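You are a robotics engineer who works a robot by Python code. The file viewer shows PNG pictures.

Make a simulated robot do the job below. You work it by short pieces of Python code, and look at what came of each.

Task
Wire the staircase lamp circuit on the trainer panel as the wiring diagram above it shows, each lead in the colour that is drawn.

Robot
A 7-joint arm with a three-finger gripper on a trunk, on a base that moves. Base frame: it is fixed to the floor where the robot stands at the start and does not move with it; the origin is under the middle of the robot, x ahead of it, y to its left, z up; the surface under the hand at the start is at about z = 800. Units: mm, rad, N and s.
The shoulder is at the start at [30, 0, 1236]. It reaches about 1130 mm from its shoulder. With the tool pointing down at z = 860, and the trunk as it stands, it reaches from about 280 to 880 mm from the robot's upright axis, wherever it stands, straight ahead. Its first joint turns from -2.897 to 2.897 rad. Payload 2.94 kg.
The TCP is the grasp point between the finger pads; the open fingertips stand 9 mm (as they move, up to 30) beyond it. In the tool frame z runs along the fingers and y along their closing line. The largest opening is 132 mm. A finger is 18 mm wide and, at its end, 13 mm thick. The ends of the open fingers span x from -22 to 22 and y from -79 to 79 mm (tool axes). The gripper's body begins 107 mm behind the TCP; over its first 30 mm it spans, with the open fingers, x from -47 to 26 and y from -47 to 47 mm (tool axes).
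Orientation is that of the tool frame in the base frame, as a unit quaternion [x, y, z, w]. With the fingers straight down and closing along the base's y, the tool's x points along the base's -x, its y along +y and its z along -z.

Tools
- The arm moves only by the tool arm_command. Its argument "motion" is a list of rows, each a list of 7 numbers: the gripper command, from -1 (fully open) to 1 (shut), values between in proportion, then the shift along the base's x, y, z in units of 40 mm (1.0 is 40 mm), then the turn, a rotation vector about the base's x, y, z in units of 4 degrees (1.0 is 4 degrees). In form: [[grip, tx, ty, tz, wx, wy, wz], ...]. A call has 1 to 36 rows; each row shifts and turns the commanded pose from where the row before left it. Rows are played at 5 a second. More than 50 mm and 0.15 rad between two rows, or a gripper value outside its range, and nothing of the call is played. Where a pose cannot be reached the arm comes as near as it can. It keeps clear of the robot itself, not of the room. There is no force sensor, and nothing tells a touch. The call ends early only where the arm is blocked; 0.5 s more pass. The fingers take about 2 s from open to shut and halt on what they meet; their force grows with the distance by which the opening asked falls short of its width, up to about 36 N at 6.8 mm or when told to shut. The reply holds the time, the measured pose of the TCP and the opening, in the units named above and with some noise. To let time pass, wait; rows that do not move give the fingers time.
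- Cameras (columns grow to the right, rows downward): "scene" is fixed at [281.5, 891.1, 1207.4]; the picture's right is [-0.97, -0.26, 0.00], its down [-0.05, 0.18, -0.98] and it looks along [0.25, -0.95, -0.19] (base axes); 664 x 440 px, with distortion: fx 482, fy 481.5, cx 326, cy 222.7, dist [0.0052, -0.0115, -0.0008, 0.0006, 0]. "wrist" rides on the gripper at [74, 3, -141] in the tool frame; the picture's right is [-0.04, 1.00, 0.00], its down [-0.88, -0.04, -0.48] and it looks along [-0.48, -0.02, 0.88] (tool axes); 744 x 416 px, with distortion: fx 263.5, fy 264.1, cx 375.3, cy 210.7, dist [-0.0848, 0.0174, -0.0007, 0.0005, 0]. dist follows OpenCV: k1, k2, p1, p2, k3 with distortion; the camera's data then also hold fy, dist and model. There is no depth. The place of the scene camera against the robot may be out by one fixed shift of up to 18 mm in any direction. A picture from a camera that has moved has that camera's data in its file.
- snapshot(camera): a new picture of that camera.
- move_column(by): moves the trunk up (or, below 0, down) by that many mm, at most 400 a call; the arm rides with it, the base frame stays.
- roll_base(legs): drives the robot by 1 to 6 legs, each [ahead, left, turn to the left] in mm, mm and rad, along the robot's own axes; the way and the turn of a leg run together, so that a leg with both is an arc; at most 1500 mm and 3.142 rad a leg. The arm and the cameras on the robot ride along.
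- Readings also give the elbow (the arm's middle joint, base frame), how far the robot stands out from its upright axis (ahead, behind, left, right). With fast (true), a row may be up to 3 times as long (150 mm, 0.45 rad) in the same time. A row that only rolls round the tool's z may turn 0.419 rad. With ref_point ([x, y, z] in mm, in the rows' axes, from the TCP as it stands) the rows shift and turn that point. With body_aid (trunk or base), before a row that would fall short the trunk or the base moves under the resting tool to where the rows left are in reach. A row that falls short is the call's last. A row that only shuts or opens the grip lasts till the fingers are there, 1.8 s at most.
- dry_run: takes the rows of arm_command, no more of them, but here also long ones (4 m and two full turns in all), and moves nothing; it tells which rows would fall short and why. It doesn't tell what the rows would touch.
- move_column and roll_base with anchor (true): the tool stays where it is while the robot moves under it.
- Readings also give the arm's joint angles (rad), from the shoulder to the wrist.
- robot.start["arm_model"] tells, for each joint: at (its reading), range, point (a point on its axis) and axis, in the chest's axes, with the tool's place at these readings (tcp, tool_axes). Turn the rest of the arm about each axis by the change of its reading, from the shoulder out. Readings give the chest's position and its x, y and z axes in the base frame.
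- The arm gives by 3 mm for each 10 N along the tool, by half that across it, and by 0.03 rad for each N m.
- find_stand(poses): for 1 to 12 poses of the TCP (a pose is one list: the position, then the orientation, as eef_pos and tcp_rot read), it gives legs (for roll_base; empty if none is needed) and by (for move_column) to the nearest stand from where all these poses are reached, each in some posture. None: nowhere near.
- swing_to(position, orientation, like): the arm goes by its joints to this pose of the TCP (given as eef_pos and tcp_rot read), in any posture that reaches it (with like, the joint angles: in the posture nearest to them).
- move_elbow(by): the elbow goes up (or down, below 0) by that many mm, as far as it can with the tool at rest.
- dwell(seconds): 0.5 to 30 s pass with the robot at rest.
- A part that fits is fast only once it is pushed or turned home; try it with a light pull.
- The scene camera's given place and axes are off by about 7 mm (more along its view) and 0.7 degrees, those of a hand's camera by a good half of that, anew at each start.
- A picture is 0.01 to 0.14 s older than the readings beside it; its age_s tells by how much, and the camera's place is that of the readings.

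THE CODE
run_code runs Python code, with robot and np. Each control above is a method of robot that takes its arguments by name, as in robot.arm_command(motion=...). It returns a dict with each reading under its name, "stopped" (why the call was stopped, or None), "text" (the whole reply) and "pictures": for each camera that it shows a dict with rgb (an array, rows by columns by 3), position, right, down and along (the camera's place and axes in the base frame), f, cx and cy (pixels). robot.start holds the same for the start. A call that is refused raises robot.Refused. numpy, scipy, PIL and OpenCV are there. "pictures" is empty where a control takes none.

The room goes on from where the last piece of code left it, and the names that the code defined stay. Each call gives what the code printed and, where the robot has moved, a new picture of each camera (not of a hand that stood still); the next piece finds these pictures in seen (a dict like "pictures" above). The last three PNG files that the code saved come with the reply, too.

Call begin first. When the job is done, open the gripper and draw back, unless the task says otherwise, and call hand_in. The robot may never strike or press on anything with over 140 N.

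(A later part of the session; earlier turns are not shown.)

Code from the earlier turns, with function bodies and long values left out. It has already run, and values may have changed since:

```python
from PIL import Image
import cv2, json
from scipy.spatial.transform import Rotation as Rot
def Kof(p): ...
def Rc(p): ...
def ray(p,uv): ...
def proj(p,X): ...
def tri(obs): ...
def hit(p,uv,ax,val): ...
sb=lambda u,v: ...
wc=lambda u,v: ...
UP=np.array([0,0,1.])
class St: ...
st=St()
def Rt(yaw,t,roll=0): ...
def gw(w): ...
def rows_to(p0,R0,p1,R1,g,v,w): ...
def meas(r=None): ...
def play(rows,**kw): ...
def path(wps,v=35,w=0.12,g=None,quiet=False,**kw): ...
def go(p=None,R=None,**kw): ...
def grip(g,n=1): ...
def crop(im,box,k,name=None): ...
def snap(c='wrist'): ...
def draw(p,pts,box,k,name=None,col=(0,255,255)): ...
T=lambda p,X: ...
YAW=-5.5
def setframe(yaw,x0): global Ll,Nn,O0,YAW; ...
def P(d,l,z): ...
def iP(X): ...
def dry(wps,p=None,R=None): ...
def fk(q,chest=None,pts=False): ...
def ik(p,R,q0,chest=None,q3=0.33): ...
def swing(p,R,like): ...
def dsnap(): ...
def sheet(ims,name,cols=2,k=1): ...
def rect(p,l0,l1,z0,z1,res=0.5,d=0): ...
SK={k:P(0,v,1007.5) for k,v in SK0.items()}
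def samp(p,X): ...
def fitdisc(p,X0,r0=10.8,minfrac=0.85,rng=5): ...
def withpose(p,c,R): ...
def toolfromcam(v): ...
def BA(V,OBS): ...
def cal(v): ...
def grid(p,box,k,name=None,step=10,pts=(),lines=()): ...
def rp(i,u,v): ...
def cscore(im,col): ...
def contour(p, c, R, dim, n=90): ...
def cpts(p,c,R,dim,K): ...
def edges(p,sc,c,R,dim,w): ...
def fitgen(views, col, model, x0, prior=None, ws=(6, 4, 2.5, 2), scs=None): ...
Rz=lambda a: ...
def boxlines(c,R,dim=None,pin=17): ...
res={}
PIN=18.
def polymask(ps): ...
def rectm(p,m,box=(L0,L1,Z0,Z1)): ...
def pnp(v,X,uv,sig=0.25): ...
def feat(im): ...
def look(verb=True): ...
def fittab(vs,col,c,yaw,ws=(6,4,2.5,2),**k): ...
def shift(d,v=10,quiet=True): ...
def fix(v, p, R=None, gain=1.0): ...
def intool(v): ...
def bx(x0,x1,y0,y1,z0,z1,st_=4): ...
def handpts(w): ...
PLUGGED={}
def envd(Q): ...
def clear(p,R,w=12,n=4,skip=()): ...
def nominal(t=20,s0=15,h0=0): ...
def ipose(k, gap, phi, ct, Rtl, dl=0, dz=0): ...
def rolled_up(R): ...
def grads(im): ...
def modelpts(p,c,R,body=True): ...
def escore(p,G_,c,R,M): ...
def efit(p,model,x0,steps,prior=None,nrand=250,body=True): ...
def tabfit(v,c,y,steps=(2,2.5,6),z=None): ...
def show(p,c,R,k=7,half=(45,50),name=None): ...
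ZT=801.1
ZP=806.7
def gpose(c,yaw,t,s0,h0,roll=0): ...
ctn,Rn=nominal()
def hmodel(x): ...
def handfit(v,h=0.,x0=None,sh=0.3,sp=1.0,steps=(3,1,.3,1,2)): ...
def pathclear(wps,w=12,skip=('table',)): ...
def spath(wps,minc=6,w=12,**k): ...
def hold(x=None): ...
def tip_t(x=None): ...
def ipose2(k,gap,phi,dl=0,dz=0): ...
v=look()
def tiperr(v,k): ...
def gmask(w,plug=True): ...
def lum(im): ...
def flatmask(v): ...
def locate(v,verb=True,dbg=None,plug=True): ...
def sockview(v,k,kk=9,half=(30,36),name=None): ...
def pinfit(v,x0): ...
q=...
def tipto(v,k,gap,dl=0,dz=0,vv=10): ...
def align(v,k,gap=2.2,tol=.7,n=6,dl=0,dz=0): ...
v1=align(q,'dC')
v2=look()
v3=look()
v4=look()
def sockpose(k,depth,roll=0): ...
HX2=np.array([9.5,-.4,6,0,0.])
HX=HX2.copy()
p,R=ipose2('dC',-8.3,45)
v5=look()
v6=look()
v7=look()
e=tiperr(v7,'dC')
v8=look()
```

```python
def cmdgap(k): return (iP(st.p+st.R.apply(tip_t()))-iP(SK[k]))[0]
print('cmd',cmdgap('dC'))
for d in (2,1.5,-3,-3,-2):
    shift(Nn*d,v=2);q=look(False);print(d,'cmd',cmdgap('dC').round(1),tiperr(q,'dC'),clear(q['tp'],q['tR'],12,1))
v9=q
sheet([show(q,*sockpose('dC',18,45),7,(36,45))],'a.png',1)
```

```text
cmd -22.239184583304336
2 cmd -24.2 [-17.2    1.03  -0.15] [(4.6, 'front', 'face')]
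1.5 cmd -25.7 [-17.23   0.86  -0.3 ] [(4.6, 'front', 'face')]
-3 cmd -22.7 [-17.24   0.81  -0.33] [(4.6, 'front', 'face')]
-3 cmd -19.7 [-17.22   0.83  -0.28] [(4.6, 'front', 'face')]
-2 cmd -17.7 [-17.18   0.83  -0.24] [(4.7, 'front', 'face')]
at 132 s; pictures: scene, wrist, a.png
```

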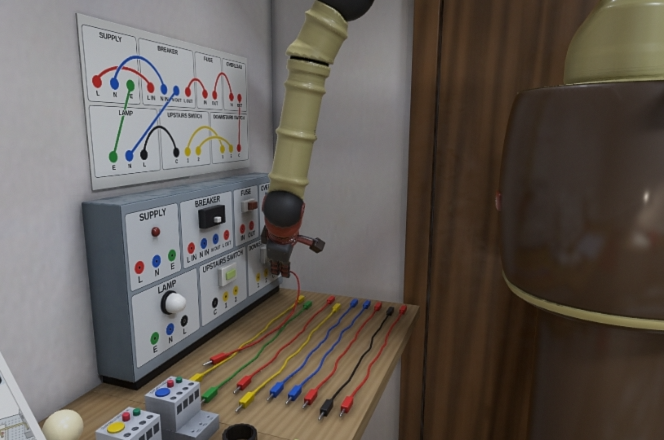

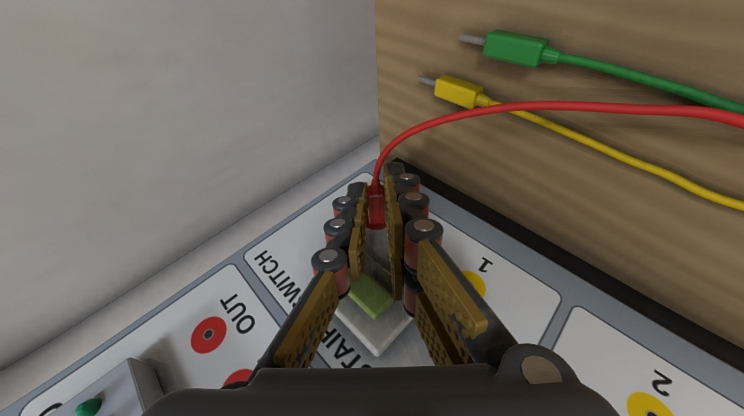

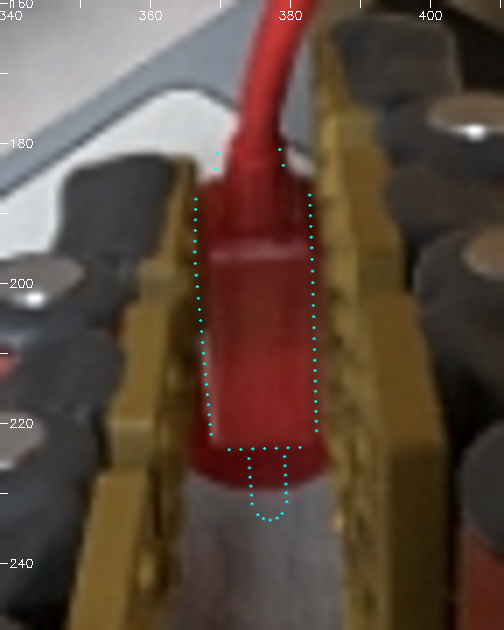

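```python
for d in (-1.5,-1,5.5,-3):
    shift(Nn*d,v=3);q=look(False);print(d,'cmd',cmdgap('dC').round(1),tiperr(q,'dC'))
grip(gw(20),2)
u_=rolled_up(st.R)
path([(st.p+u_*22-Nn*8,None,6),(st.p+u_*45-Nn*40,None,15)]);PLUGGED['dC']='r'
vq=look();a=show(vq,*sockpose('dC',18,45),6)
spath([(P(130,-60,950),Rt(YAW,25),30),(P(130,60,930),Rt(YAW+60,20),30)],w=20) if False else None
m=pathclear([(P(130,-60,950),Rt(YAW,30)),(P(130,60,930),Rt(YAW+60,22))],20);print(m)
path([(P(130,-60,950),Rt(YAW,30)),(P(130,60,930),Rt(YAW+60,22))])
v=look()
def top(v,d0=0,d1=370,l0=290,l1=-290,res=.8,name=None,z=None):
    Lg,Dg=np.meshgrid(np.arange(l0,l1,-res),np.arange(d0,d1,res));X=(O0-Dg[...,None]*Nn+Lg[...,None]*Ll+(ZP if z is None else z)*UP).reshape(-1,3)
    c_=(X-v['position'])@Rc(v);uv=proj(v,X);uv[~((c_[:,2]>20)&(np.hypot(c_[:,0],c_[:,1])<2.2*c_[:,2]))]=-9
    uv=uv.reshape(*Lg.shape,2).astype(np.float32);o=cv2.remap(v['rgb'],uv[...,0],uv[...,1],cv2.INTER_CUBIC)
    for l in range(-300,400,50):
        if l1<l<l0: x=int((l0-l)/res);cv2.line(o,(x,0),(x,8),(255,255,255));cv2.putText(o,str(l),(x-12,20),0,.4,(255,255,255))
    for d in range(0,400,50):
        if d0<d<d1: y=int((d-d0)/res);cv2.line(o,(0,y),(8,y),(255,255,255));cv2.putText(o,str(d),(10,y+4),0,.4,(255,255,255))
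    if name: Image.fromarray(o).save(name)
    return o
Image.fromarray(a).save('a.png');top(v,0,260,290,-60,.5,'b.png');
```

```text
-1.5 cmd -16.2 [-17.14   0.84  -0.19]
-1 cmd -15.2 [-17.11   0.84  -0.17]
5.5 cmd -20.7 [-17.12   0.79  -0.2 ]
-3 cmd -17.7 [-17.12   0.79  -0.18]
grip 19.9
at [ 640.5 -162.3  921.5] err [-0.74  0.19  0.82] rot [-0.15  0.08 -0.08] w 19.9 q [-0.045, 1.292, 0.232, 1.496, 1.347, -0.815, -1.396]
locate n 333 rms mm 0.06 shift [-1.51 -0.49  0.28]
(38.9, 'front', 'rkD', 0, np.float64(0.17))
at [610.9  72.  933.2] err [ 1.33 -1.    3.2 ] rot [0.09 0.26 0.36] w 19.9 q [0.021, 1.077, 0.278, 1.665, -1.258, -0.333, 0.307]
locate n 678 rms mm 0.07 shift [-0.96 -2.2  -0.01]
at 144 s; pictures: scene, wrist, a.png, b.png
```

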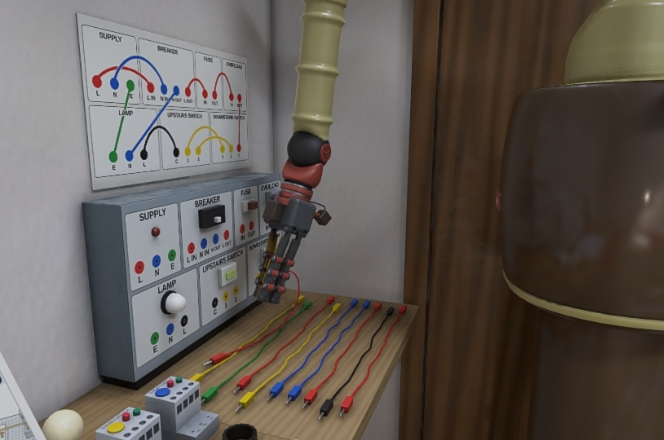

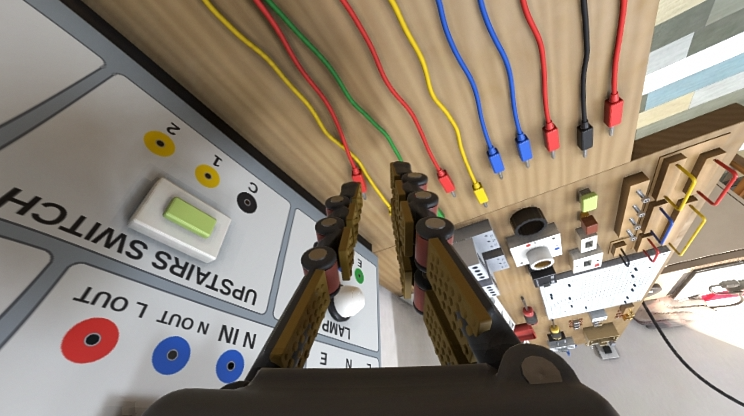

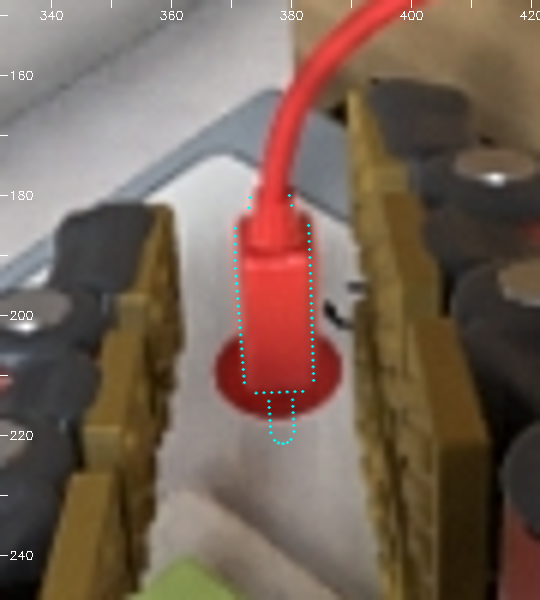

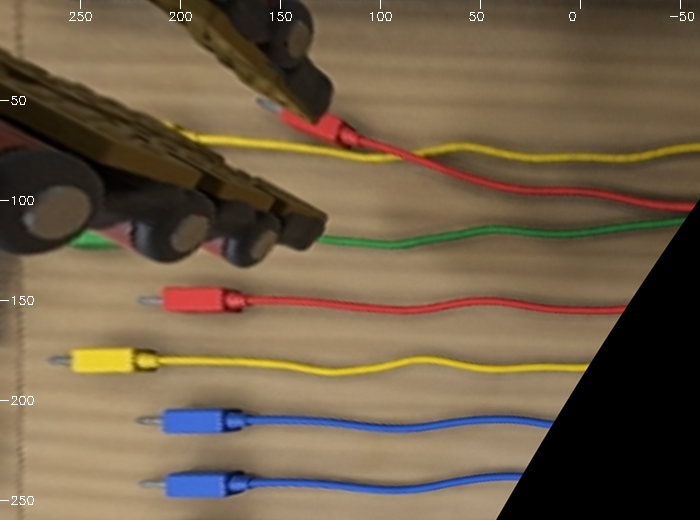

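```python
c=P(59,136,ZP);y=YAW+72
for t,ro in ((20,0),(10,0),(10,-6),(10,-10),(8,-12)):
    print(t,ro,clear(*gpose(c,y,t,15,4.5,ro),20,3,skip=('table',)))
p,R=gpose(c,y,12,15,30,-8)
m=pathclear([(p+[0,0,30],R),(p,R)],20);print(m)
assert m[0]>5
path([(p+[0,0,30],R),(p,R,10)])
v=look();c,y,sc=tabfit(v,c,y,(4,4,10));print(iP(c),y-YAW,sc)
sheet([show(v,c,Rz(y),6)],'a.png',1);top(v,0,160,220,0,.35,'b.png',z=ZT+2);
```

```text
20 0 [(18.2, 'body', 'face'), (24.4, 'wrist', 'hdl'), (28.6, 'wrist', 'brk')]
10 0 [(10.8, 'body', 'face'), (15.7, 'wrist', 'brk'), (23.6, 'single', 'face')]
10 -6 [(25.0, 'body', 'face'), (29.1, 'body', 'lamp'), (31.7, 'single', 'face')]
10 -10 [(33.6, 'body', 'lamp'), (33.7, 'single', 'face'), (34.6, 'body', 'face')]
8 -12 [(32.3, 'body', 'lamp'), (34.3, 'single', 'face'), (37.9, 'body', 'face')]
(34.7, 'body', 'face', 0, np.float64(1.0))
at [682.1 139.4 864.9] err [3.63 0.23 2.49] rot [-0.5   0.39  0.01] w 19.9 q [-0.173, 1.45, -0.117, 1.538, -1.991, -0.101, 1.005]
locate n 257 rms mm 0.09 shift [-0.41 -1.63  0.13]
[ 62.66 130.6  806.7 ] 69.70037276965448 0.994
at 146 s; pictures: scene, wrist, a.png, b.png
```

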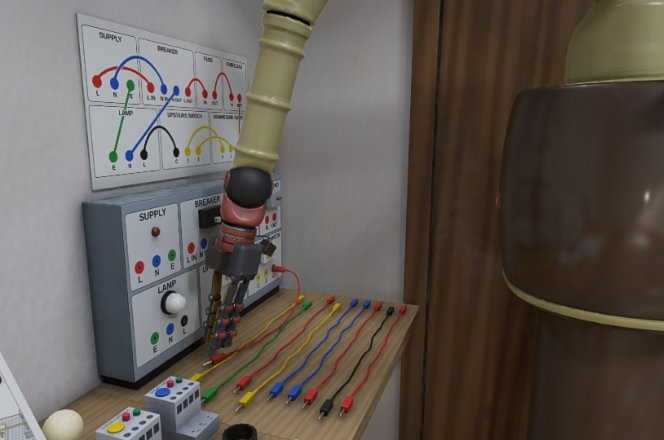

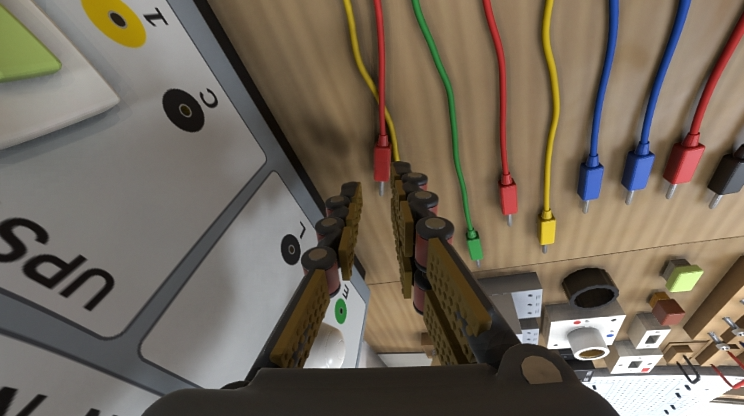

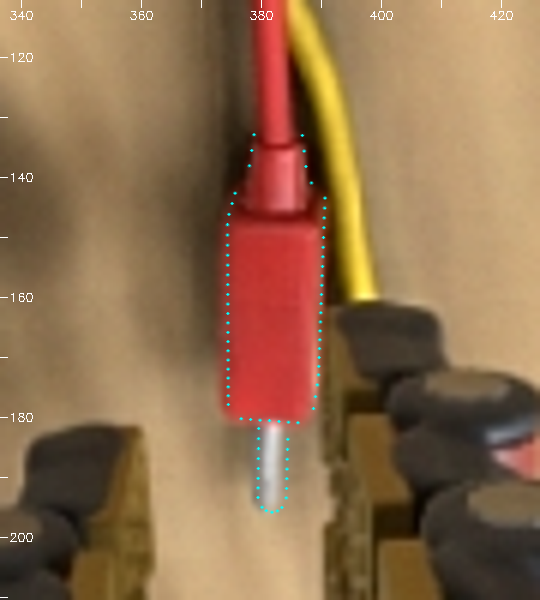

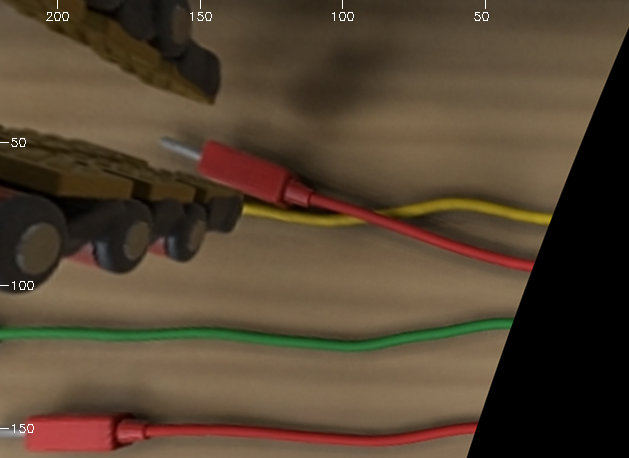

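```python
def relerr(v,c,y,t,s0,h0,roll):
    p,R=gpose(c,y,t,s0,h0,roll);return p,R,Rz(y).inv().apply(v['tp']-p)
def pick(v,c,y,t=20,h0=0,roll=0,s0=15,press=1.0,lift=25,w=None):
    p,R,e=relerr(v,c,y,t,s0,h0,roll);u_=Rot.from_rotvec(Rz(y).apply([1,0,0])*np.radians(roll)).apply(UP)
    if e[2]>22:
        fix(v,p+u_*16,R);v=look(False);c,y,sc=tabfit(v,c,y)
    for hh in (7,0,0):
        p,R,e=relerr(v,c,y,t,s0,h0,roll)
        if hh==0 and e[2]<3:
            if abs(e[0])<2.2 and abs(e[1])<2: break
            shift([0,0,4]);shift(-Rz(y).apply([e[0],e[1],0]));shift([0,0,-4])
        else: fix(v,p+u_*hh-UP*(press if hh==0 else 0),R if hh else None)
        v=look(False);c,y,sc=tabfit(v,c,y);print('  pick err',relerr(v,c,y,t,s0,h0,roll)[2],sc,v['n'])
    va=v;grip(1,2);vb=look(False)
    shift(u_*lift,v=7);vc=look(False);print('held',st.r['grip_width'])
    return va,vb,vc,c,y
va,vb,vc,c,y=pick(v,c,y,t=13,h0=4.6,press=0,lift=14)
cn=P(93,112,ZP);yn=YAW+86
p,R=gpose(cn,yn,13,15,4.6);path([(p+[0,0,16],R,10)]);v=look(False);fix(v,p+[0,0,.5]);v=look(False);print(v['tp']-p)
grip(gw(20),2);p,R=gpose(cn,yn,20,15,20);path([(st.p+[0,0,18],None,8),(p,R,8)]);v=look()
c,y,sc=tabfit(v,cn,yn,(4,4,10));print(iP(c),y-YAW,sc);show(v,c,Rz(y),6,name='a.png');
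```

```text
pick err [0.87 0.98 7.65] 0.881 224
  pick err [-0.53  0.88 -0.18] 0.869 209
grip 12.2
held 12.2
at [652.5 114.6 855. ] err [ 1.87 -0.13  1.17] rot [-0.44  0.16  0.18] w 12.2 q [-0.091, 1.48, -0.129, 1.501, -2.375, -0.311, 1.094]
[-0.39 -0.93  1.33]
grip 20.2
at [651.6 110.7 855.6] err [ 1.54 -0.8   0.76] rot [-0.3   0.16  0.27] w 20.2 q [-0.035, 1.471, -0.089, 1.492, -2.061, -0.386, 0.738]
locate n 259 rms mm 0.1 shift [ 0.28 -2.22  0.92]
[ 93.39 111.97 806.7 ] 83.87328919394281 0.982
at 163 s; pictures: scene, wrist, a.png
```

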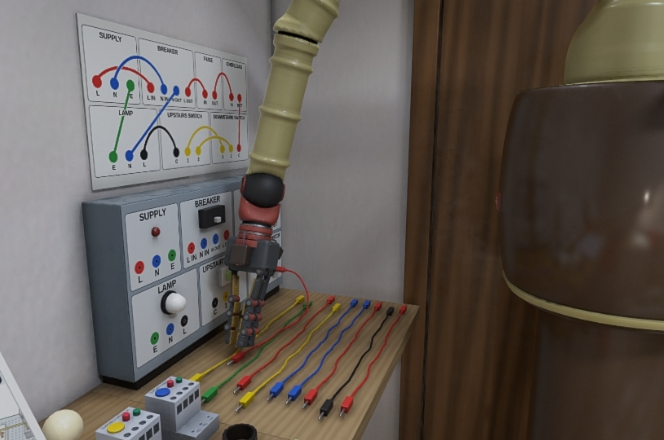

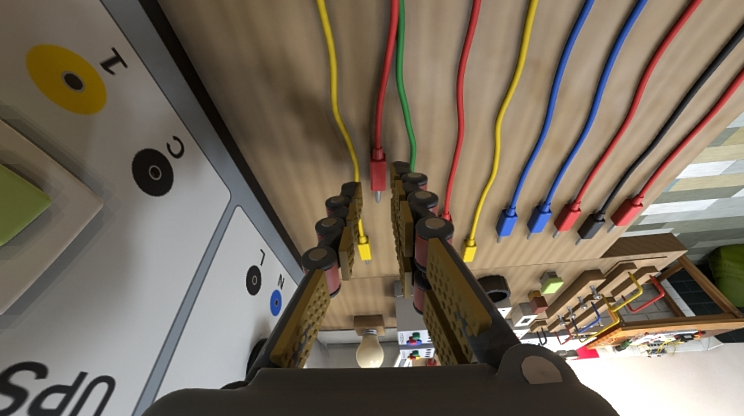

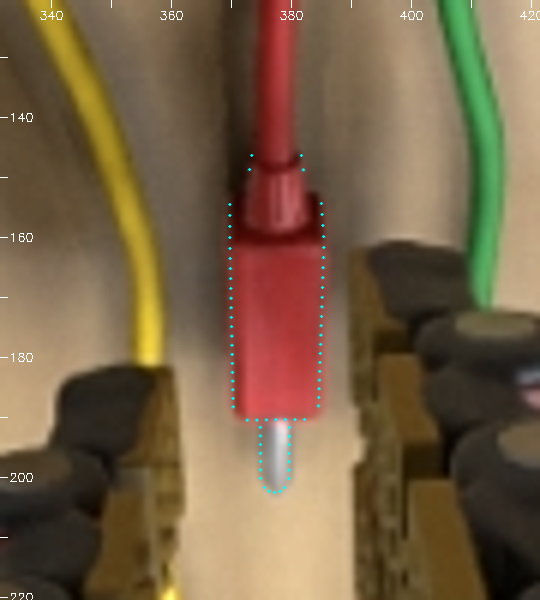

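```python
va,vb,vc,c,y=pick(v,c,y)
def sethold(va,vb,vc,c):
    global HX
    x0=Rn.inv().apply(va['tR'].inv().apply(c-va['tp'])-ctn);print('before shut',x0)
    h=float(np.clip(x0[2]*.5,-1.2,.3))
    xs=[handfit(q,h,[x0[0],-.4,h,0,-1]) for q in (vb,vc)];print(xs)
    HX=xs[1][0];return HX
sethold(va,vb,vc,c);a=show(intool(vc),*hmodel(HX),6)
def best(k,phis):
    global HX
    h=HX.copy();o=[]
    for ph in phis:
        HX=h;c1=clear(*ipose2(k,-9.5,ph),19,1,skip=[('front','face')]);HX=HX2;c2=clear(*ipose2(k,-18.5,ph),19,1,skip=[('front','face')]);o.append((ph,c1[0],c2[0]))
    HX=h
    for q in o:print(q)
best('oOut',(80,90,100,110))
p,R=ipose2('oOut',30,97)
spath([(P(130,90,900),None,25),(P(150,-20,960),Rt(YAW,30)),(P(120,-130,1000),ipose2('oOut',30,50)[1]),(P(95,-195,1003),R,25),(p,R,12)],w=.1)
v=look();print(tiperr(v,'oOut'),handfit(v,HX[2],HX));sheet([a,show(intool(v),*hmodel(HX),6)],'a.png')
```

```text
pick err [-0.58  0.38  6.66] 0.965 217
  pick err [0.2  0.01 0.13] 0.915 196
grip 11.9
held 11.9
before shut [-0.26 -0.08 -0.15]
[(array([-0.06, -0.77, -0.08, -0.09, -0.19]), np.float64(0.882)), (array([ 0.02, -0.72, -0.08, -0.17, -0.19]), np.float64(0.961))]
(80, (0.2, 'single', 'ovl'), (0.7, 'single', 'ovl'))
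(90, (3.2, 'single', 'ovl'), (2.9, 'single', 'ovl'))
(100, (8.2, 'single', 'ovl'), (6.8, 'single', 'ovl'))
(110, (13.3, 'single', 'ovl'), (10.9, 'single', 'ovl'))
min clearance (34.6, 'body', 'hdl', 0, np.float64(0.17))
at [ 640.6 -194.4 1002.5] err [ 0.93 -0.03  1.08] rot [-0.18  0.   -0.2 ] w 11.9 q [-0.115, 1.658, 0.098, 1.225, 1.421, -1.665, -1.77]
locate n 215 rms mm 0.08 shift [-0.53 -0.81 -0.42]
[30.   -0.9   0.99] (array([ 0.26, -0.42, -0.08, -0.1 ,  0.24]), np.float64(1.201))
at 177 s; pictures: scene, wrist, a.png
```

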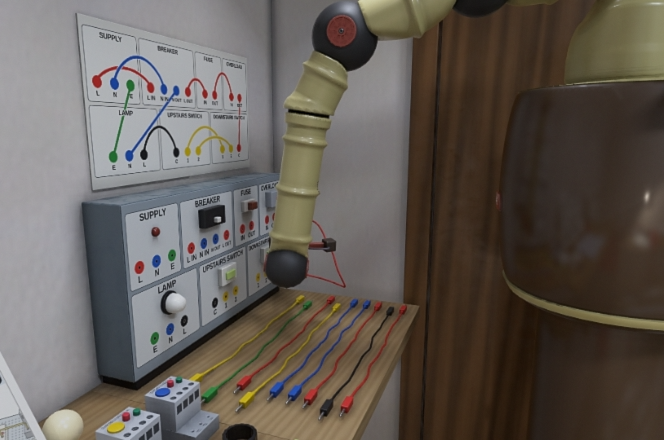

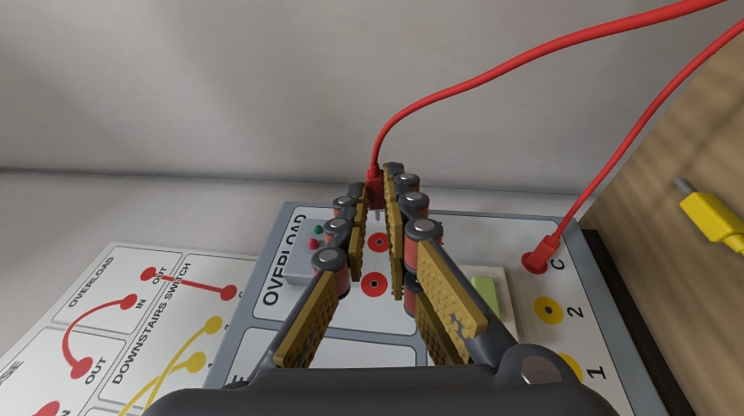

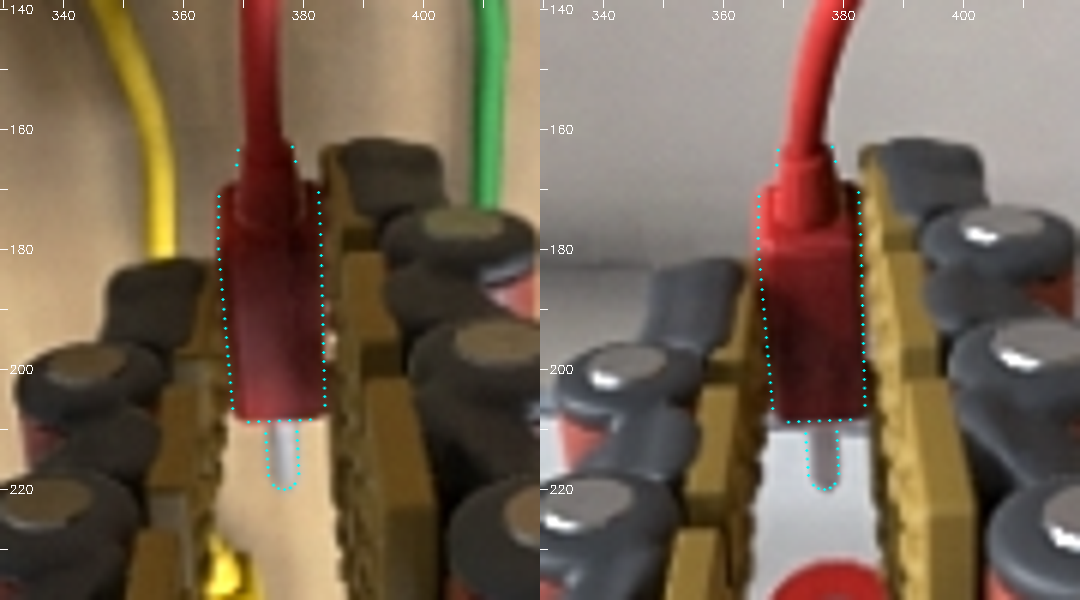

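```python
def slip(a,b):
    u=proj(intool(a),hold()[0]+hold()[1].apply([-15,0,5.5]));x0,y0=int(u[0]),int(u[1])
    f=lambda q:cv2.resize(np.log(q['rgb'][y0-16:y0+14,x0-11:x0+12].astype(np.float32)+20),None,fx=4,fy=4,interpolation=cv2.INTER_CUBIC)
    c_=cv2.matchTemplate(f(b),f(a)[24:-24,16:-16],cv2.TM_CCOEFF_NORMED);j,i=np.unravel_index(c_.argmax(),c_.shape);return (i-16)/4,(j-24)/4,round(float(c_.max()),2)
def enter(v,k,phi):
    global HX
    p,R=ipose2(k,9,phi);fix(v,p,R);v0=look(False);y_,sc=pinfit(v0,HX);print('pinfit',y_,round(sc,2),tiperr(v0,k))
    if sc>.85: HX=np.array(HX)+[.5*y_[0],0,0,0,.6*y_[1]]
    v1=align(v0,k)
    tipto(v1,k,-3.5);v2=look(False);e=tiperr(v2,k);s_=slip(v1,v2);print('entered',e,'slip',s_)
    ok=e[0]<-1.8 and abs(s_[1])<1.1
    return ok,v1,v2
def seat(v,k,phi,col):
    global HX
    lim=min(10.,9.8+HX[0])
    e=tiperr(v,k);shift(Nn*(e[0]+lim)-.4*(Ll*e[1]+UP*e[2]),v=3);v3=look(False);e=tiperr(v3,k);s_=slip(v,v3);print('stage 1',e,s_)
    if e[0]>-6.5 or abs(s_[1])>1.6: print('NOT DEEP');return False,[v3]
    dep=-e[0];grip(gw(19),2);v4=look(False)
    HX=HX2.copy();p,R=ipose2(k,-dep,phi);fix(v4,p,R);v5=look(False);e=tiperr(v5,k)
    if np.hypot(e[1],e[2])>1.5 or e[0]<-dep-1.3: tipto(v5,k,-dep);v5=look(False);e=tiperr(v5,k)
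    grip(1,2);v6=look(False);e6=tiperr(v6,k);print('regrasp',e,e6,st.r['grip_width']);want=e6[0]-(18-dep)
    shift(Nn*(e6[0]-want+3),v=3);v7=look(False);e7=tiperr(v7,k)
    tot=3
    for i in range(3):
        shift(Nn*2,v=3);tot+=2;v8=look(False);e8=tiperr(v8,k);print('push',e7[0].round(2),e8[0].round(2),'want',want.round(2),'slip',slip(v6,v8),clear(v8['tp'],v8['tR'],12,1))
        if abs(e8[0]-e7[0])<.35 and e8[0]<want+2: break
        e7=e8
    over=tot+(e8[0]-want)
    shift(-Nn*(over+1.8),v=4);v9=look(False);print('pull',(tiperr(v9,k)[0]-e8[0]).round(2))
    shift(Nn*5.5,v=4);shift(-Nn*3.5,v=4)
    grip(gw(20),2);u_=rolled_up(st.R);PLUGGED[k]=col
    path([(st.p+u_*20-Nn*8,None,6),(st.p+u_*40-Nn*22,None,15)],quiet=True);vq=look(False)
    return True,[v3,v8,vq]
def doplug(v,k,phi,col):
    ok,v1,v2=enter(v,k,phi);ims=[sockview(v1,k,5,(36,45)),sockview(v2,k,5,(36,45))]
    if ok:
        ok,vs=seat(v2,k,phi,col);ims.append(show(vs[-1],*sockpose(k,18,phi),5,(36,45)));v2=vs[-1]
    sheet(ims,'a.png',3);print('OK' if ok else 'FAILED');return v2
HX=(np.array(HX)+handfit(v,HX[2],HX)[0])/2
v=doplug(v,'oOut',97,'r')
```

```text
pinfit [0.11 0.33] 1.07 [ 9.18 -0.08  0.76]
  tip [ 1.85  0.58 -1.3 ] 206
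  tip [ 2.58 -0.46 -0.65] 208
  tip [2.31 0.35 0.68] 221
  tip [1.75 0.22 0.04] 216
entered [-1.98 -1.06 -0.4 ] slip (np.float64(0.0), np.float64(0.0), 0.99)
stage 1 [-10.78  -0.62   0.22] (np.float64(0.0), np.float64(0.0), 0.99)
grip 18.7
grip 12.1
regrasp [-9.77 -1.03  0.53] [-10.31  -1.32   0.42] 12.1
push -16.74 -17.43 want -17.53 slip (np.float64(0.25), np.float64(0.25), 0.98) [(4.4, 'front', 'face')]
push -17.43 -17.46 want -17.53 slip (np.float64(0.25), np.float64(0.25), 0.98) [(4.3, 'front', 'face')]
pull -0.02
grip 20.0
OK
at 201 s; pictures: scene, wrist, a.png
```

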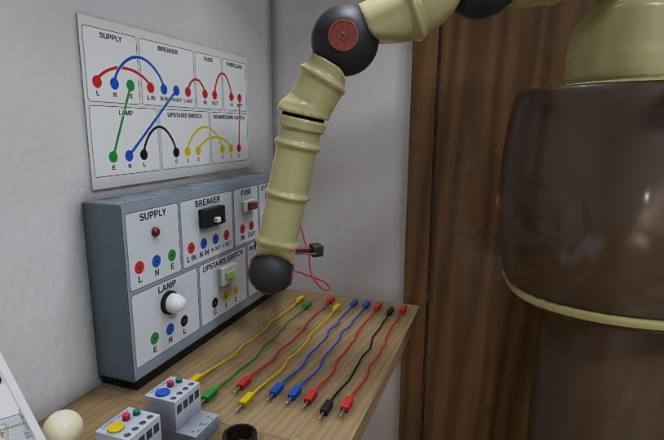

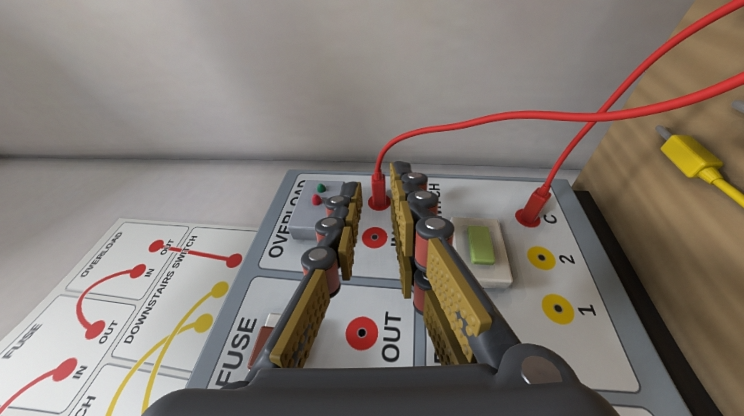

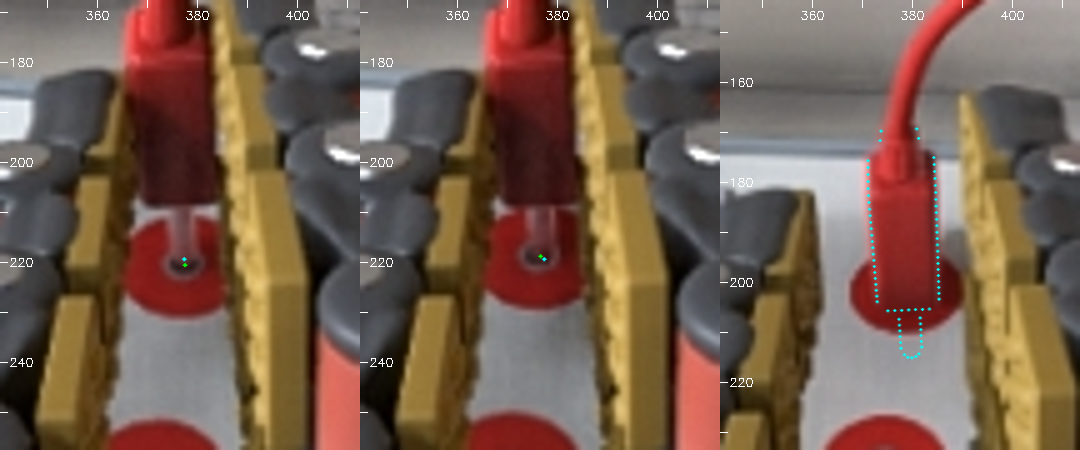

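```python
def rollpose(d,l,z,phi):
    return P(d,l,z),Rot.from_rotvec(-Nn*np.radians(phi))*Rt(YAW,20)
def safe(wps,w=20,minc=5,**k):
    m=pathclear(wps,w);print('min clearance',m)
    if m[0]<minc: raise RuntimeError('too close')
    return path(wps,w=.1,**k)
cy=res['yR'][:3].copy();cy[2]=ZP;yy=res['yR'][3]
p,R=gpose(cy,yy,20,15,0);print(clear(p,R,20,4,skip=('table',)))
safe([rollpose(110,-90,1000,90)+(20,),rollpose(130,-60,980,45),(P(130,-80,930),Rt(YAW-60,25)),(p+Ll*90+[0,0,30],R,20)])
v=look();sc=snap('scene');grid(sc,(250,190,370,330),7,'a.png');
```

```text
[(8.4, 'front', 'p_dC'), (9.7, 'wrist', 'fuse'), (10.4, 'body', 'rkD'), (15.0, 'body', 'swD')]
min clearance (13.1, 'body', 'fuse', 3, np.float64(1.0))
at [ 644.  -101.3  866.6] err [-0.56 -1.14  1.76] rot [0.17 0.08 0.17] w 20.0 q [0.019, 1.367, 0.117, 1.328, 2.354, -0.496, -0.73]
locate n 200 rms mm 0.12 shift [0.5  0.34 0.95]
at 209 s; pictures: scene, wrist, a.png
```

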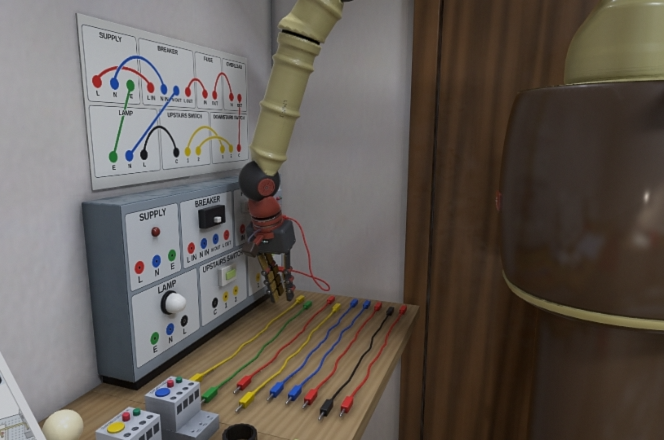

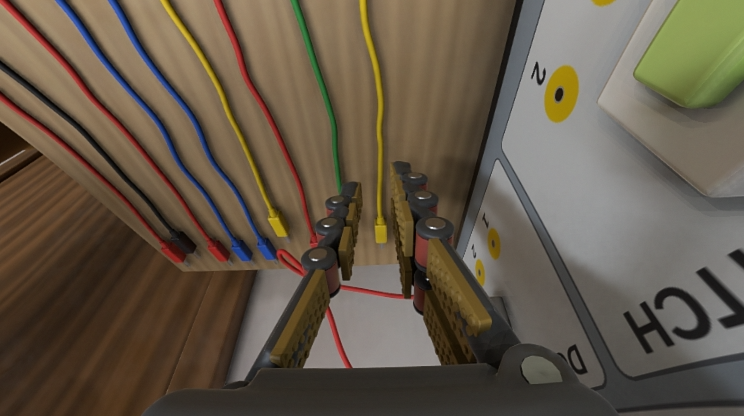

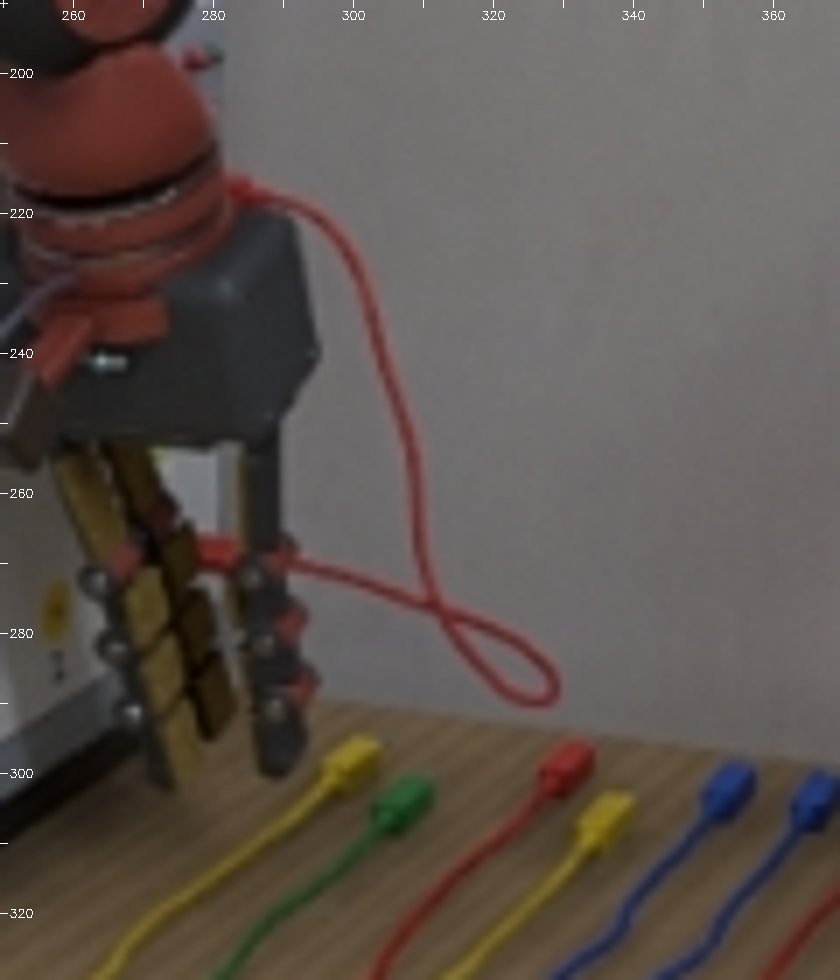

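```python
def pick(v,c,y,t=20,h0=0,roll=0,s0=15,press=1.0,lift=25,along=False):
    p,R,e=relerr(v,c,y,t,s0,h0,roll);u_=Rot.from_rotvec(Rz(y).apply([1,0,0])*np.radians(roll)).apply(UP)
    if along: u_=-R.apply([0,0,1])
    if e[2]>22:
        fix(v,p+u_*16,R);v=look(False);c,y,sc=tabfit(v,c,y)
    for hh in (7,0,0):
        p,R,e=relerr(v,c,y,t,s0,h0,roll)
        if hh==0 and e[2]<3:
            if abs(e[0])<2.2 and abs(e[1])<2: break
            shift([0,0,4]);shift(-Rz(y).apply([e[0],e[1],0]));shift([0,0,-4])
        else: fix(v,p+u_*hh-UP*(press if hh==0 else 0),R if hh else None)
        v=look(False);c,y,sc=tabfit(v,c,y);print('  pick err',relerr(v,c,y,t,s0,h0,roll)[2],sc,v['n'])
        if sc<.6: raise RuntimeError('poor fit')
    va=v;grip(1,2);vb=look(False)
    shift(u_*lift,v=7);vc=look(False);print('held',st.r['grip_width'])
    return va,vb,vc,c,y
c,y,sc=tabfit(v,cy,yy);print(iP(c),y-YAW,sc)
p,R=gpose(c,y,20,15,0);fix(v,p-R.apply([0,0,35])+Ll*15,R);v=look(False);c,y,sc=tabfit(v,c,y);print(iP(c),y-YAW,sc)
va,vb,vc,c,y=pick(v,c,y,along=True,lift=30);sethold(va,vb,vc,c);show(intool(vc),*hmodel(HX),6,name='a.png')
best('d2',(35,45,55,65))
```

```text
[  77.81 -208.26  806.7 ] -91.57599779074083 1.065
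[  77.79 -208.74  806.7 ] -91.2893522266854 1.107
  pick err [-1.41 -0.15  5.72] 1.008 96
  pick err [-0.42  1.21  0.05] 1.029 94
grip 11.9
held 11.9
before shut [ 0.34 -1.22 -0.08]
[(array([ 0.45, -0.44, -0.03,  0.35,  0.1 ]), np.float64(0.875)), (array([ 0.83, -0.34, -0.02,  0.19,  0.14]), np.float64(0.891))]
(35, (5.5, 'front', 'swD'), (6.7, 'front', 'swD'))
(45, (6.2, 'single', 'rkD'), (7.8, 'single', 'rkD'))
(55, (6.2, 'single', 'rkD'), (7.8, 'single', 'rkD'))
(65, (6.8, 'single', 'rkD'), (8.2, 'single', 'rkD'))
at 221 s; pictures: scene, wrist, a.png
```

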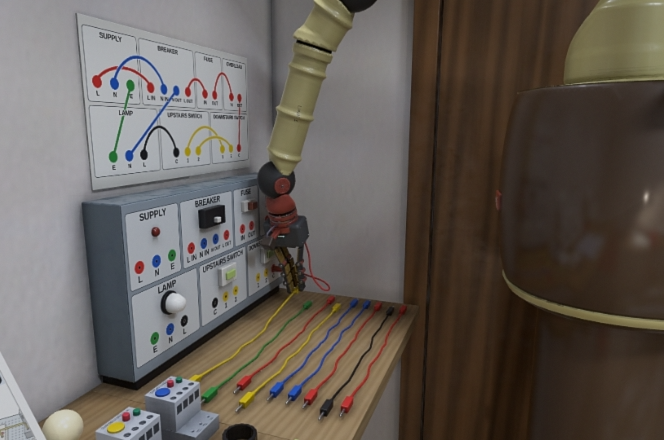

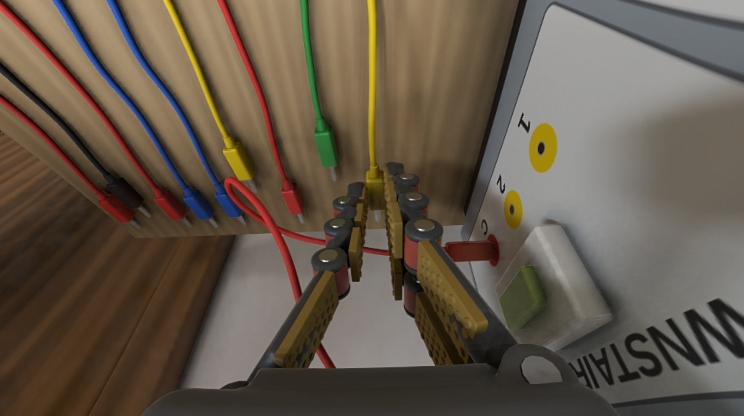

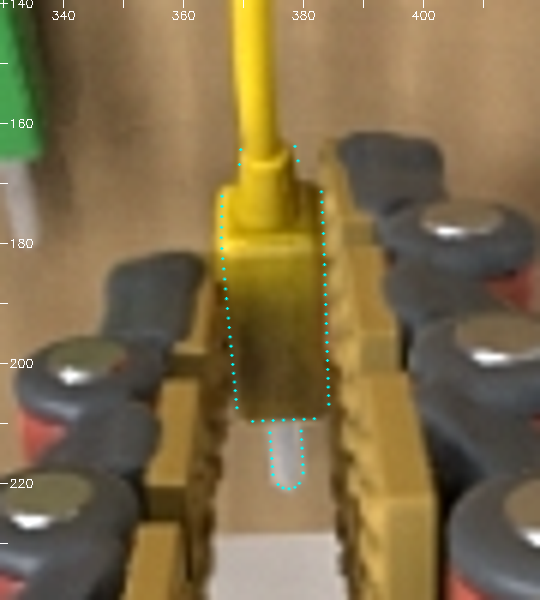

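```python
safe([(P(90,-150,900),None,15),(P(95,-145,1120),Rt(YAW-90,25),25)],w=12)
sc=snap('scene');print('far plug pixel check');grid(sc,(150,300,330,420),4,'b.png')
p,R=ipose2('d2',30,45)
safe([(P(130,-110,960),Rt(YAW-50,25),25),(P(120,-140,905),R,25),(p,R,12)],w=12)
v=look();x,sc=handfit(v,HX[2],HX);print(tiperr(v,'d2'),x,sc,slip(vc,v));show(intool(v),*hmodel(HX),6,name='a.png');
```

```text
min clearance (11.6, 'body', 'fuse', 0, np.float64(0.5))
at [ 622.8 -136.5 1121.2] err [-0.59 -1.99  1.2 ] rot [ 0.4   0.18 -0.31] w 11.9 q [0.042, 0.845, 0.117, 1.71, 2.375, -0.644, -0.845]
far plug pixel check
min clearance (30.9, 'single', 'p_dC', 2, np.float64(1.0))
at [ 643.2 -152.7  896.4] err [-0.23 -1.12  1.09] rot [0.09 0.25 0.09] w 11.9 q [-0.061, 1.307, 0.272, 1.428, 1.381, -0.81, -1.417]
locate n 253 rms mm 0.07 shift [-1.18  0.17 -0.82]
[31.48 -1.67  1.49] [ 0.88 -0.37 -0.   -0.04 -0.35] 0.899 (np.float64(0.5), np.float64(0.0), 0.93)
at 230 s; pictures: scene, wrist, b.png, a.png
```

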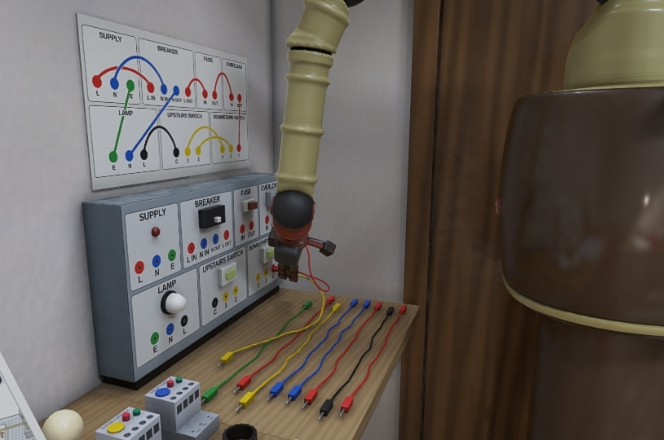

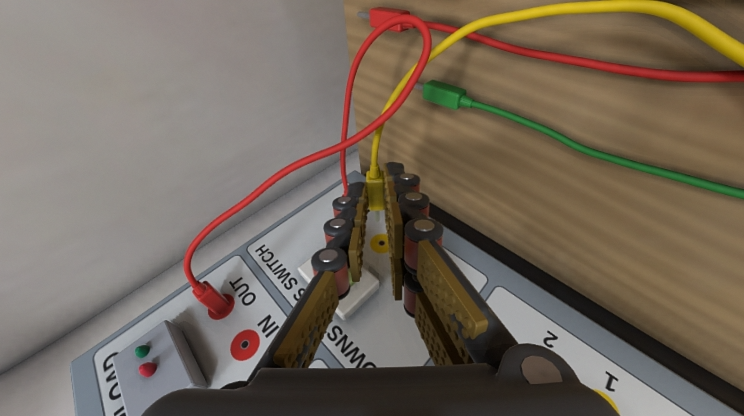

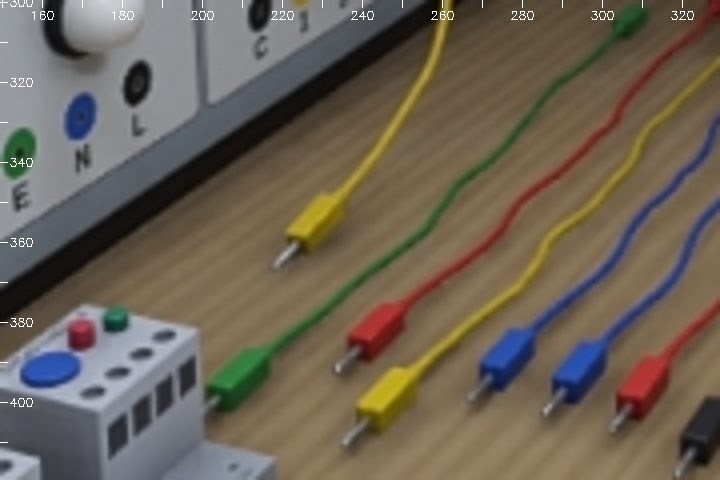

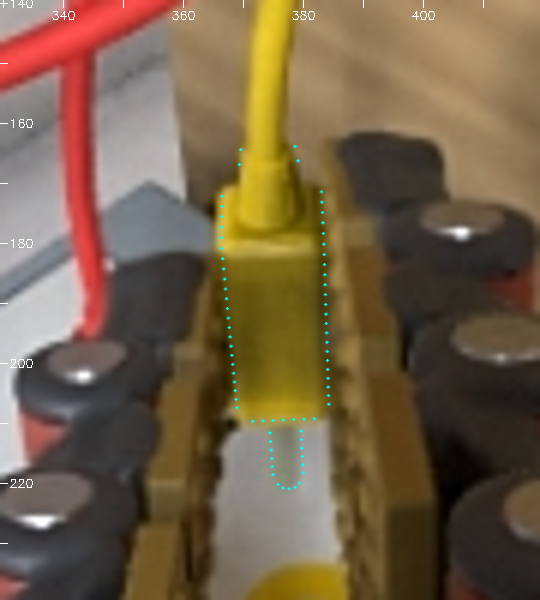

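```python
v=doplug(v,'d2',45,'y')
if 'd2' in PLUGGED:
    sc=snap('scene')
    SCN=locate(dict(sc,w=50,tp=np.zeros(3),tR=Rot.identity()),verb=True) if False else sc
    cg=hit(sc,(227,357),2,ZP-11);print(iP(cg))
    safe([(P(130,-60,950),Rt(YAW,30)),(P(110,70,900),Rt(YAW+75,22))])
    v=look();top(v,0,220,260,-120,.5,'b.png')
```

```text
pinfit [ 0.28 -0.91] 0.92 [ 9.1   1.59 -0.26]
  tip [ 2.4  -0.7   0.62] 289
  tip [ 1.91  0.23 -0.52] 282
entered [-3.08 -0.15 -0.39] slip (np.float64(0.0), np.float64(0.0), 0.99)
stage 1 [-8.03 -0.26 -0.17] (np.float64(0.0), np.float64(0.0), 0.99)
grip 18.8
grip 12.3
regrasp [-8.06 -1.14  0.78] [-8.07 -0.84  0.03] 12.3
push -17.55 -17.56 want -18.04 slip (np.float64(0.0), np.float64(0.0), 0.98) [(4.2, 'front', 'face')]
pull 0.03
grip 19.9
OK
[ 74.75 127.11 795.7 ]
min clearance (34.6, 'single', 'rkD', 0, np.float64(0.17))
at [630.3  80.5 900.7] err [-0.19 -0.4   0.7 ] rot [-0.29  0.49  0.3 ] w 19.9 q [0.026, 1.204, 0.175, 1.562, -1.751, -0.365, 0.548]
locate n 401 rms mm 0.07 shift [-0.27 -2.64  0.07]
at 255 s; pictures: scene, wrist, a.png, b.png
```

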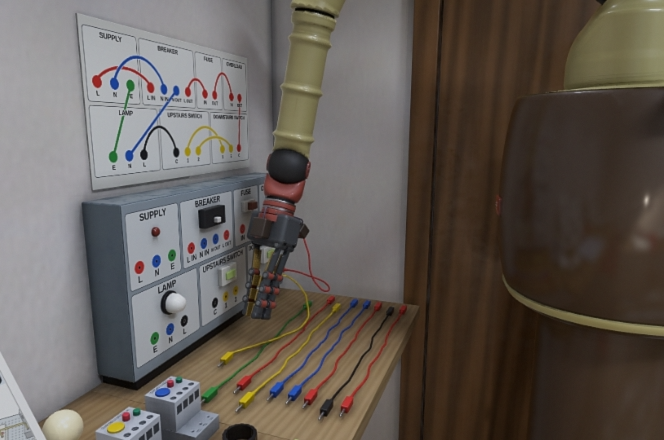

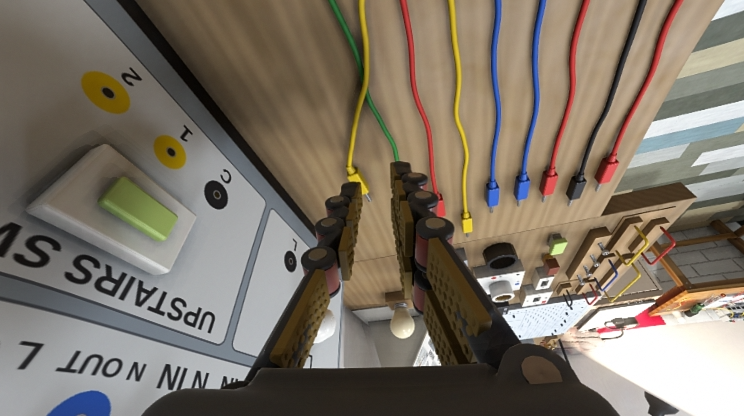

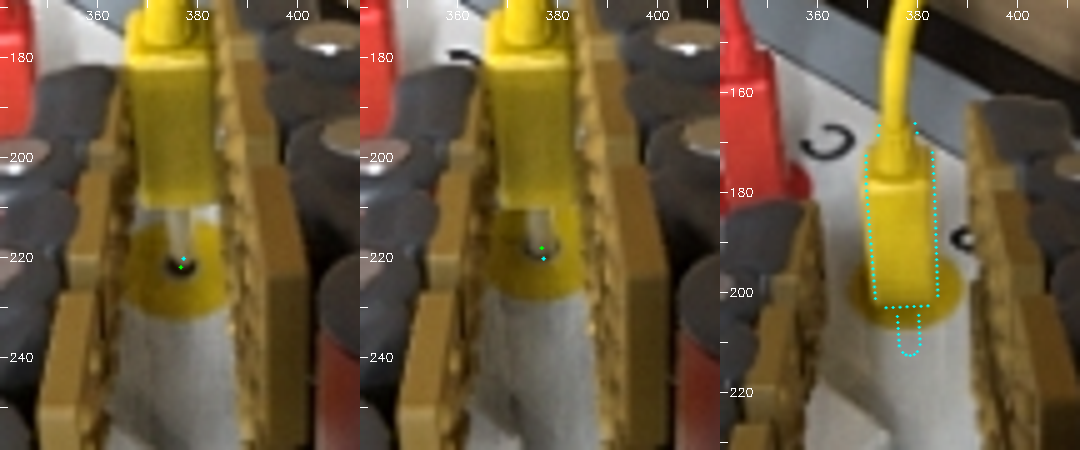

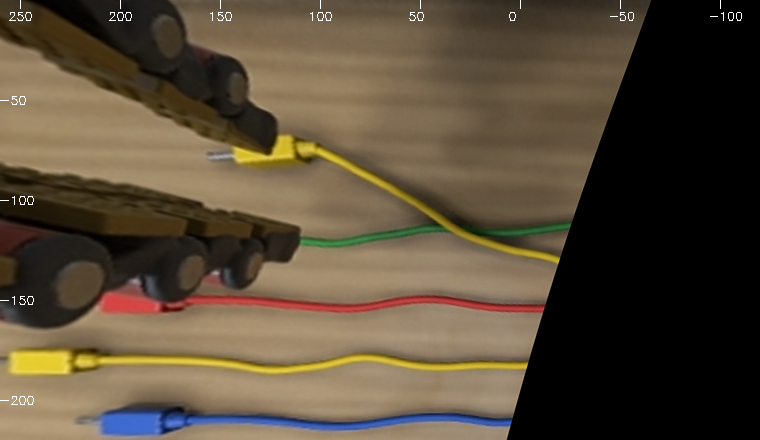

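```python
def hover(c,y,h=28,via=(),minc=6):
    p,R=gpose(c,y,20,15,0);print('pick clearance',clear(p,R,20,2,skip=('table',)))
    safe(list(via)+[(p+[0,0,h],R,15)],minc=minc);v=look(False);c,y,sc=tabfit(v,c,y,(4,4,10));print('plug',iP(c),round(y-YAW,1),sc,v['n']);return v,c,y,sc
def toface(k,phi,via,vc):
    global HX
    p,R=ipose2(k,30,phi);safe(list(via)+[(p-Nn*30+[0,0,8],R,25),(p,R,12)],w=12)
    v=look(False);x,sc=handfit(v,HX[2],HX);s_=slip(vc,v);print('at socket',tiperr(v,k),x,sc,s_,st.r['grip_width'],v['n'])
    good=abs(s_[1])<1.1 and abs(s_[0])<1.3 and s_[2]>.6 and 11<st.r['grip_width']<13.2 and v['n']>0
    return v,good
v,c,y,sc=hover(P(76,126,ZP),YAW+93);assert sc>.8
va,vb,vc,c,y=pick(v,c,y);sethold(va,vb,vc,c);b=show(intool(vc),*hmodel(HX),5)
best('u2',(45,))
v,good=toface('u2',45,[(P(110,100,900),None,20),(P(130,40,920),Rt(YAW,30),25)],vc)
sheet([b,show(intool(v),*hmodel(HX),5)],'b.png')
if good: v=doplug(v,'u2',45,'y')
```

```text
pick clearance [(7.8, 'wrist', 'hdl'), (12.4, 'wrist', 'brk')]
min clearance (10.4, 'body', 'brk', 0, np.float64(1.0))
at [669.9 121.1 862.3] err [ 0.33 -2.46 -0.54] rot [-0.2   0.23  0.2 ] w 19.9 q [-0.045, 1.415, 0.014, 1.363, -2.276, -0.461, 0.859]
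plug [ 75.8  123.43 806.7 ] 94.2 1.039 222
  pick err [0.99 0.82 6.53] 0.94 193
  pick err [ 0.66 -0.61  0.29] 0.931 184
grip 12.1
held 12.1
before shut [-0.59  0.62 -0.27]
[(array([-1.45, -0.08, -0.15, -0.15, -0.77]), np.float64(0.809)), (array([-1.44, -0.66, -0.17, -0.19,  0.06]), np.float64(0.886))]
(45, (4.5, 'front', 'rkU'), (7.9, 'front', 'rkU'))
min clearance (14.5, 'body', 'hdl', 0, np.float64(0.33))
at [659.3 -11.7 896.7] err [-0.78 -1.41  1.56] rot [-0.2   0.18  0.  ] w 12.1 q [-0.304, 1.358, 0.22, 1.333, 1.698, -0.853, -1.539]
at socket [31.25 -1.99  2.74] [-1.97 -0.25 -0.14  0.14  0.65] 0.97 (np.float64(2.0), np.float64(-1.75), 0.57) 12.1 689
at 271 s; pictures: scene, wrist, b.png
```

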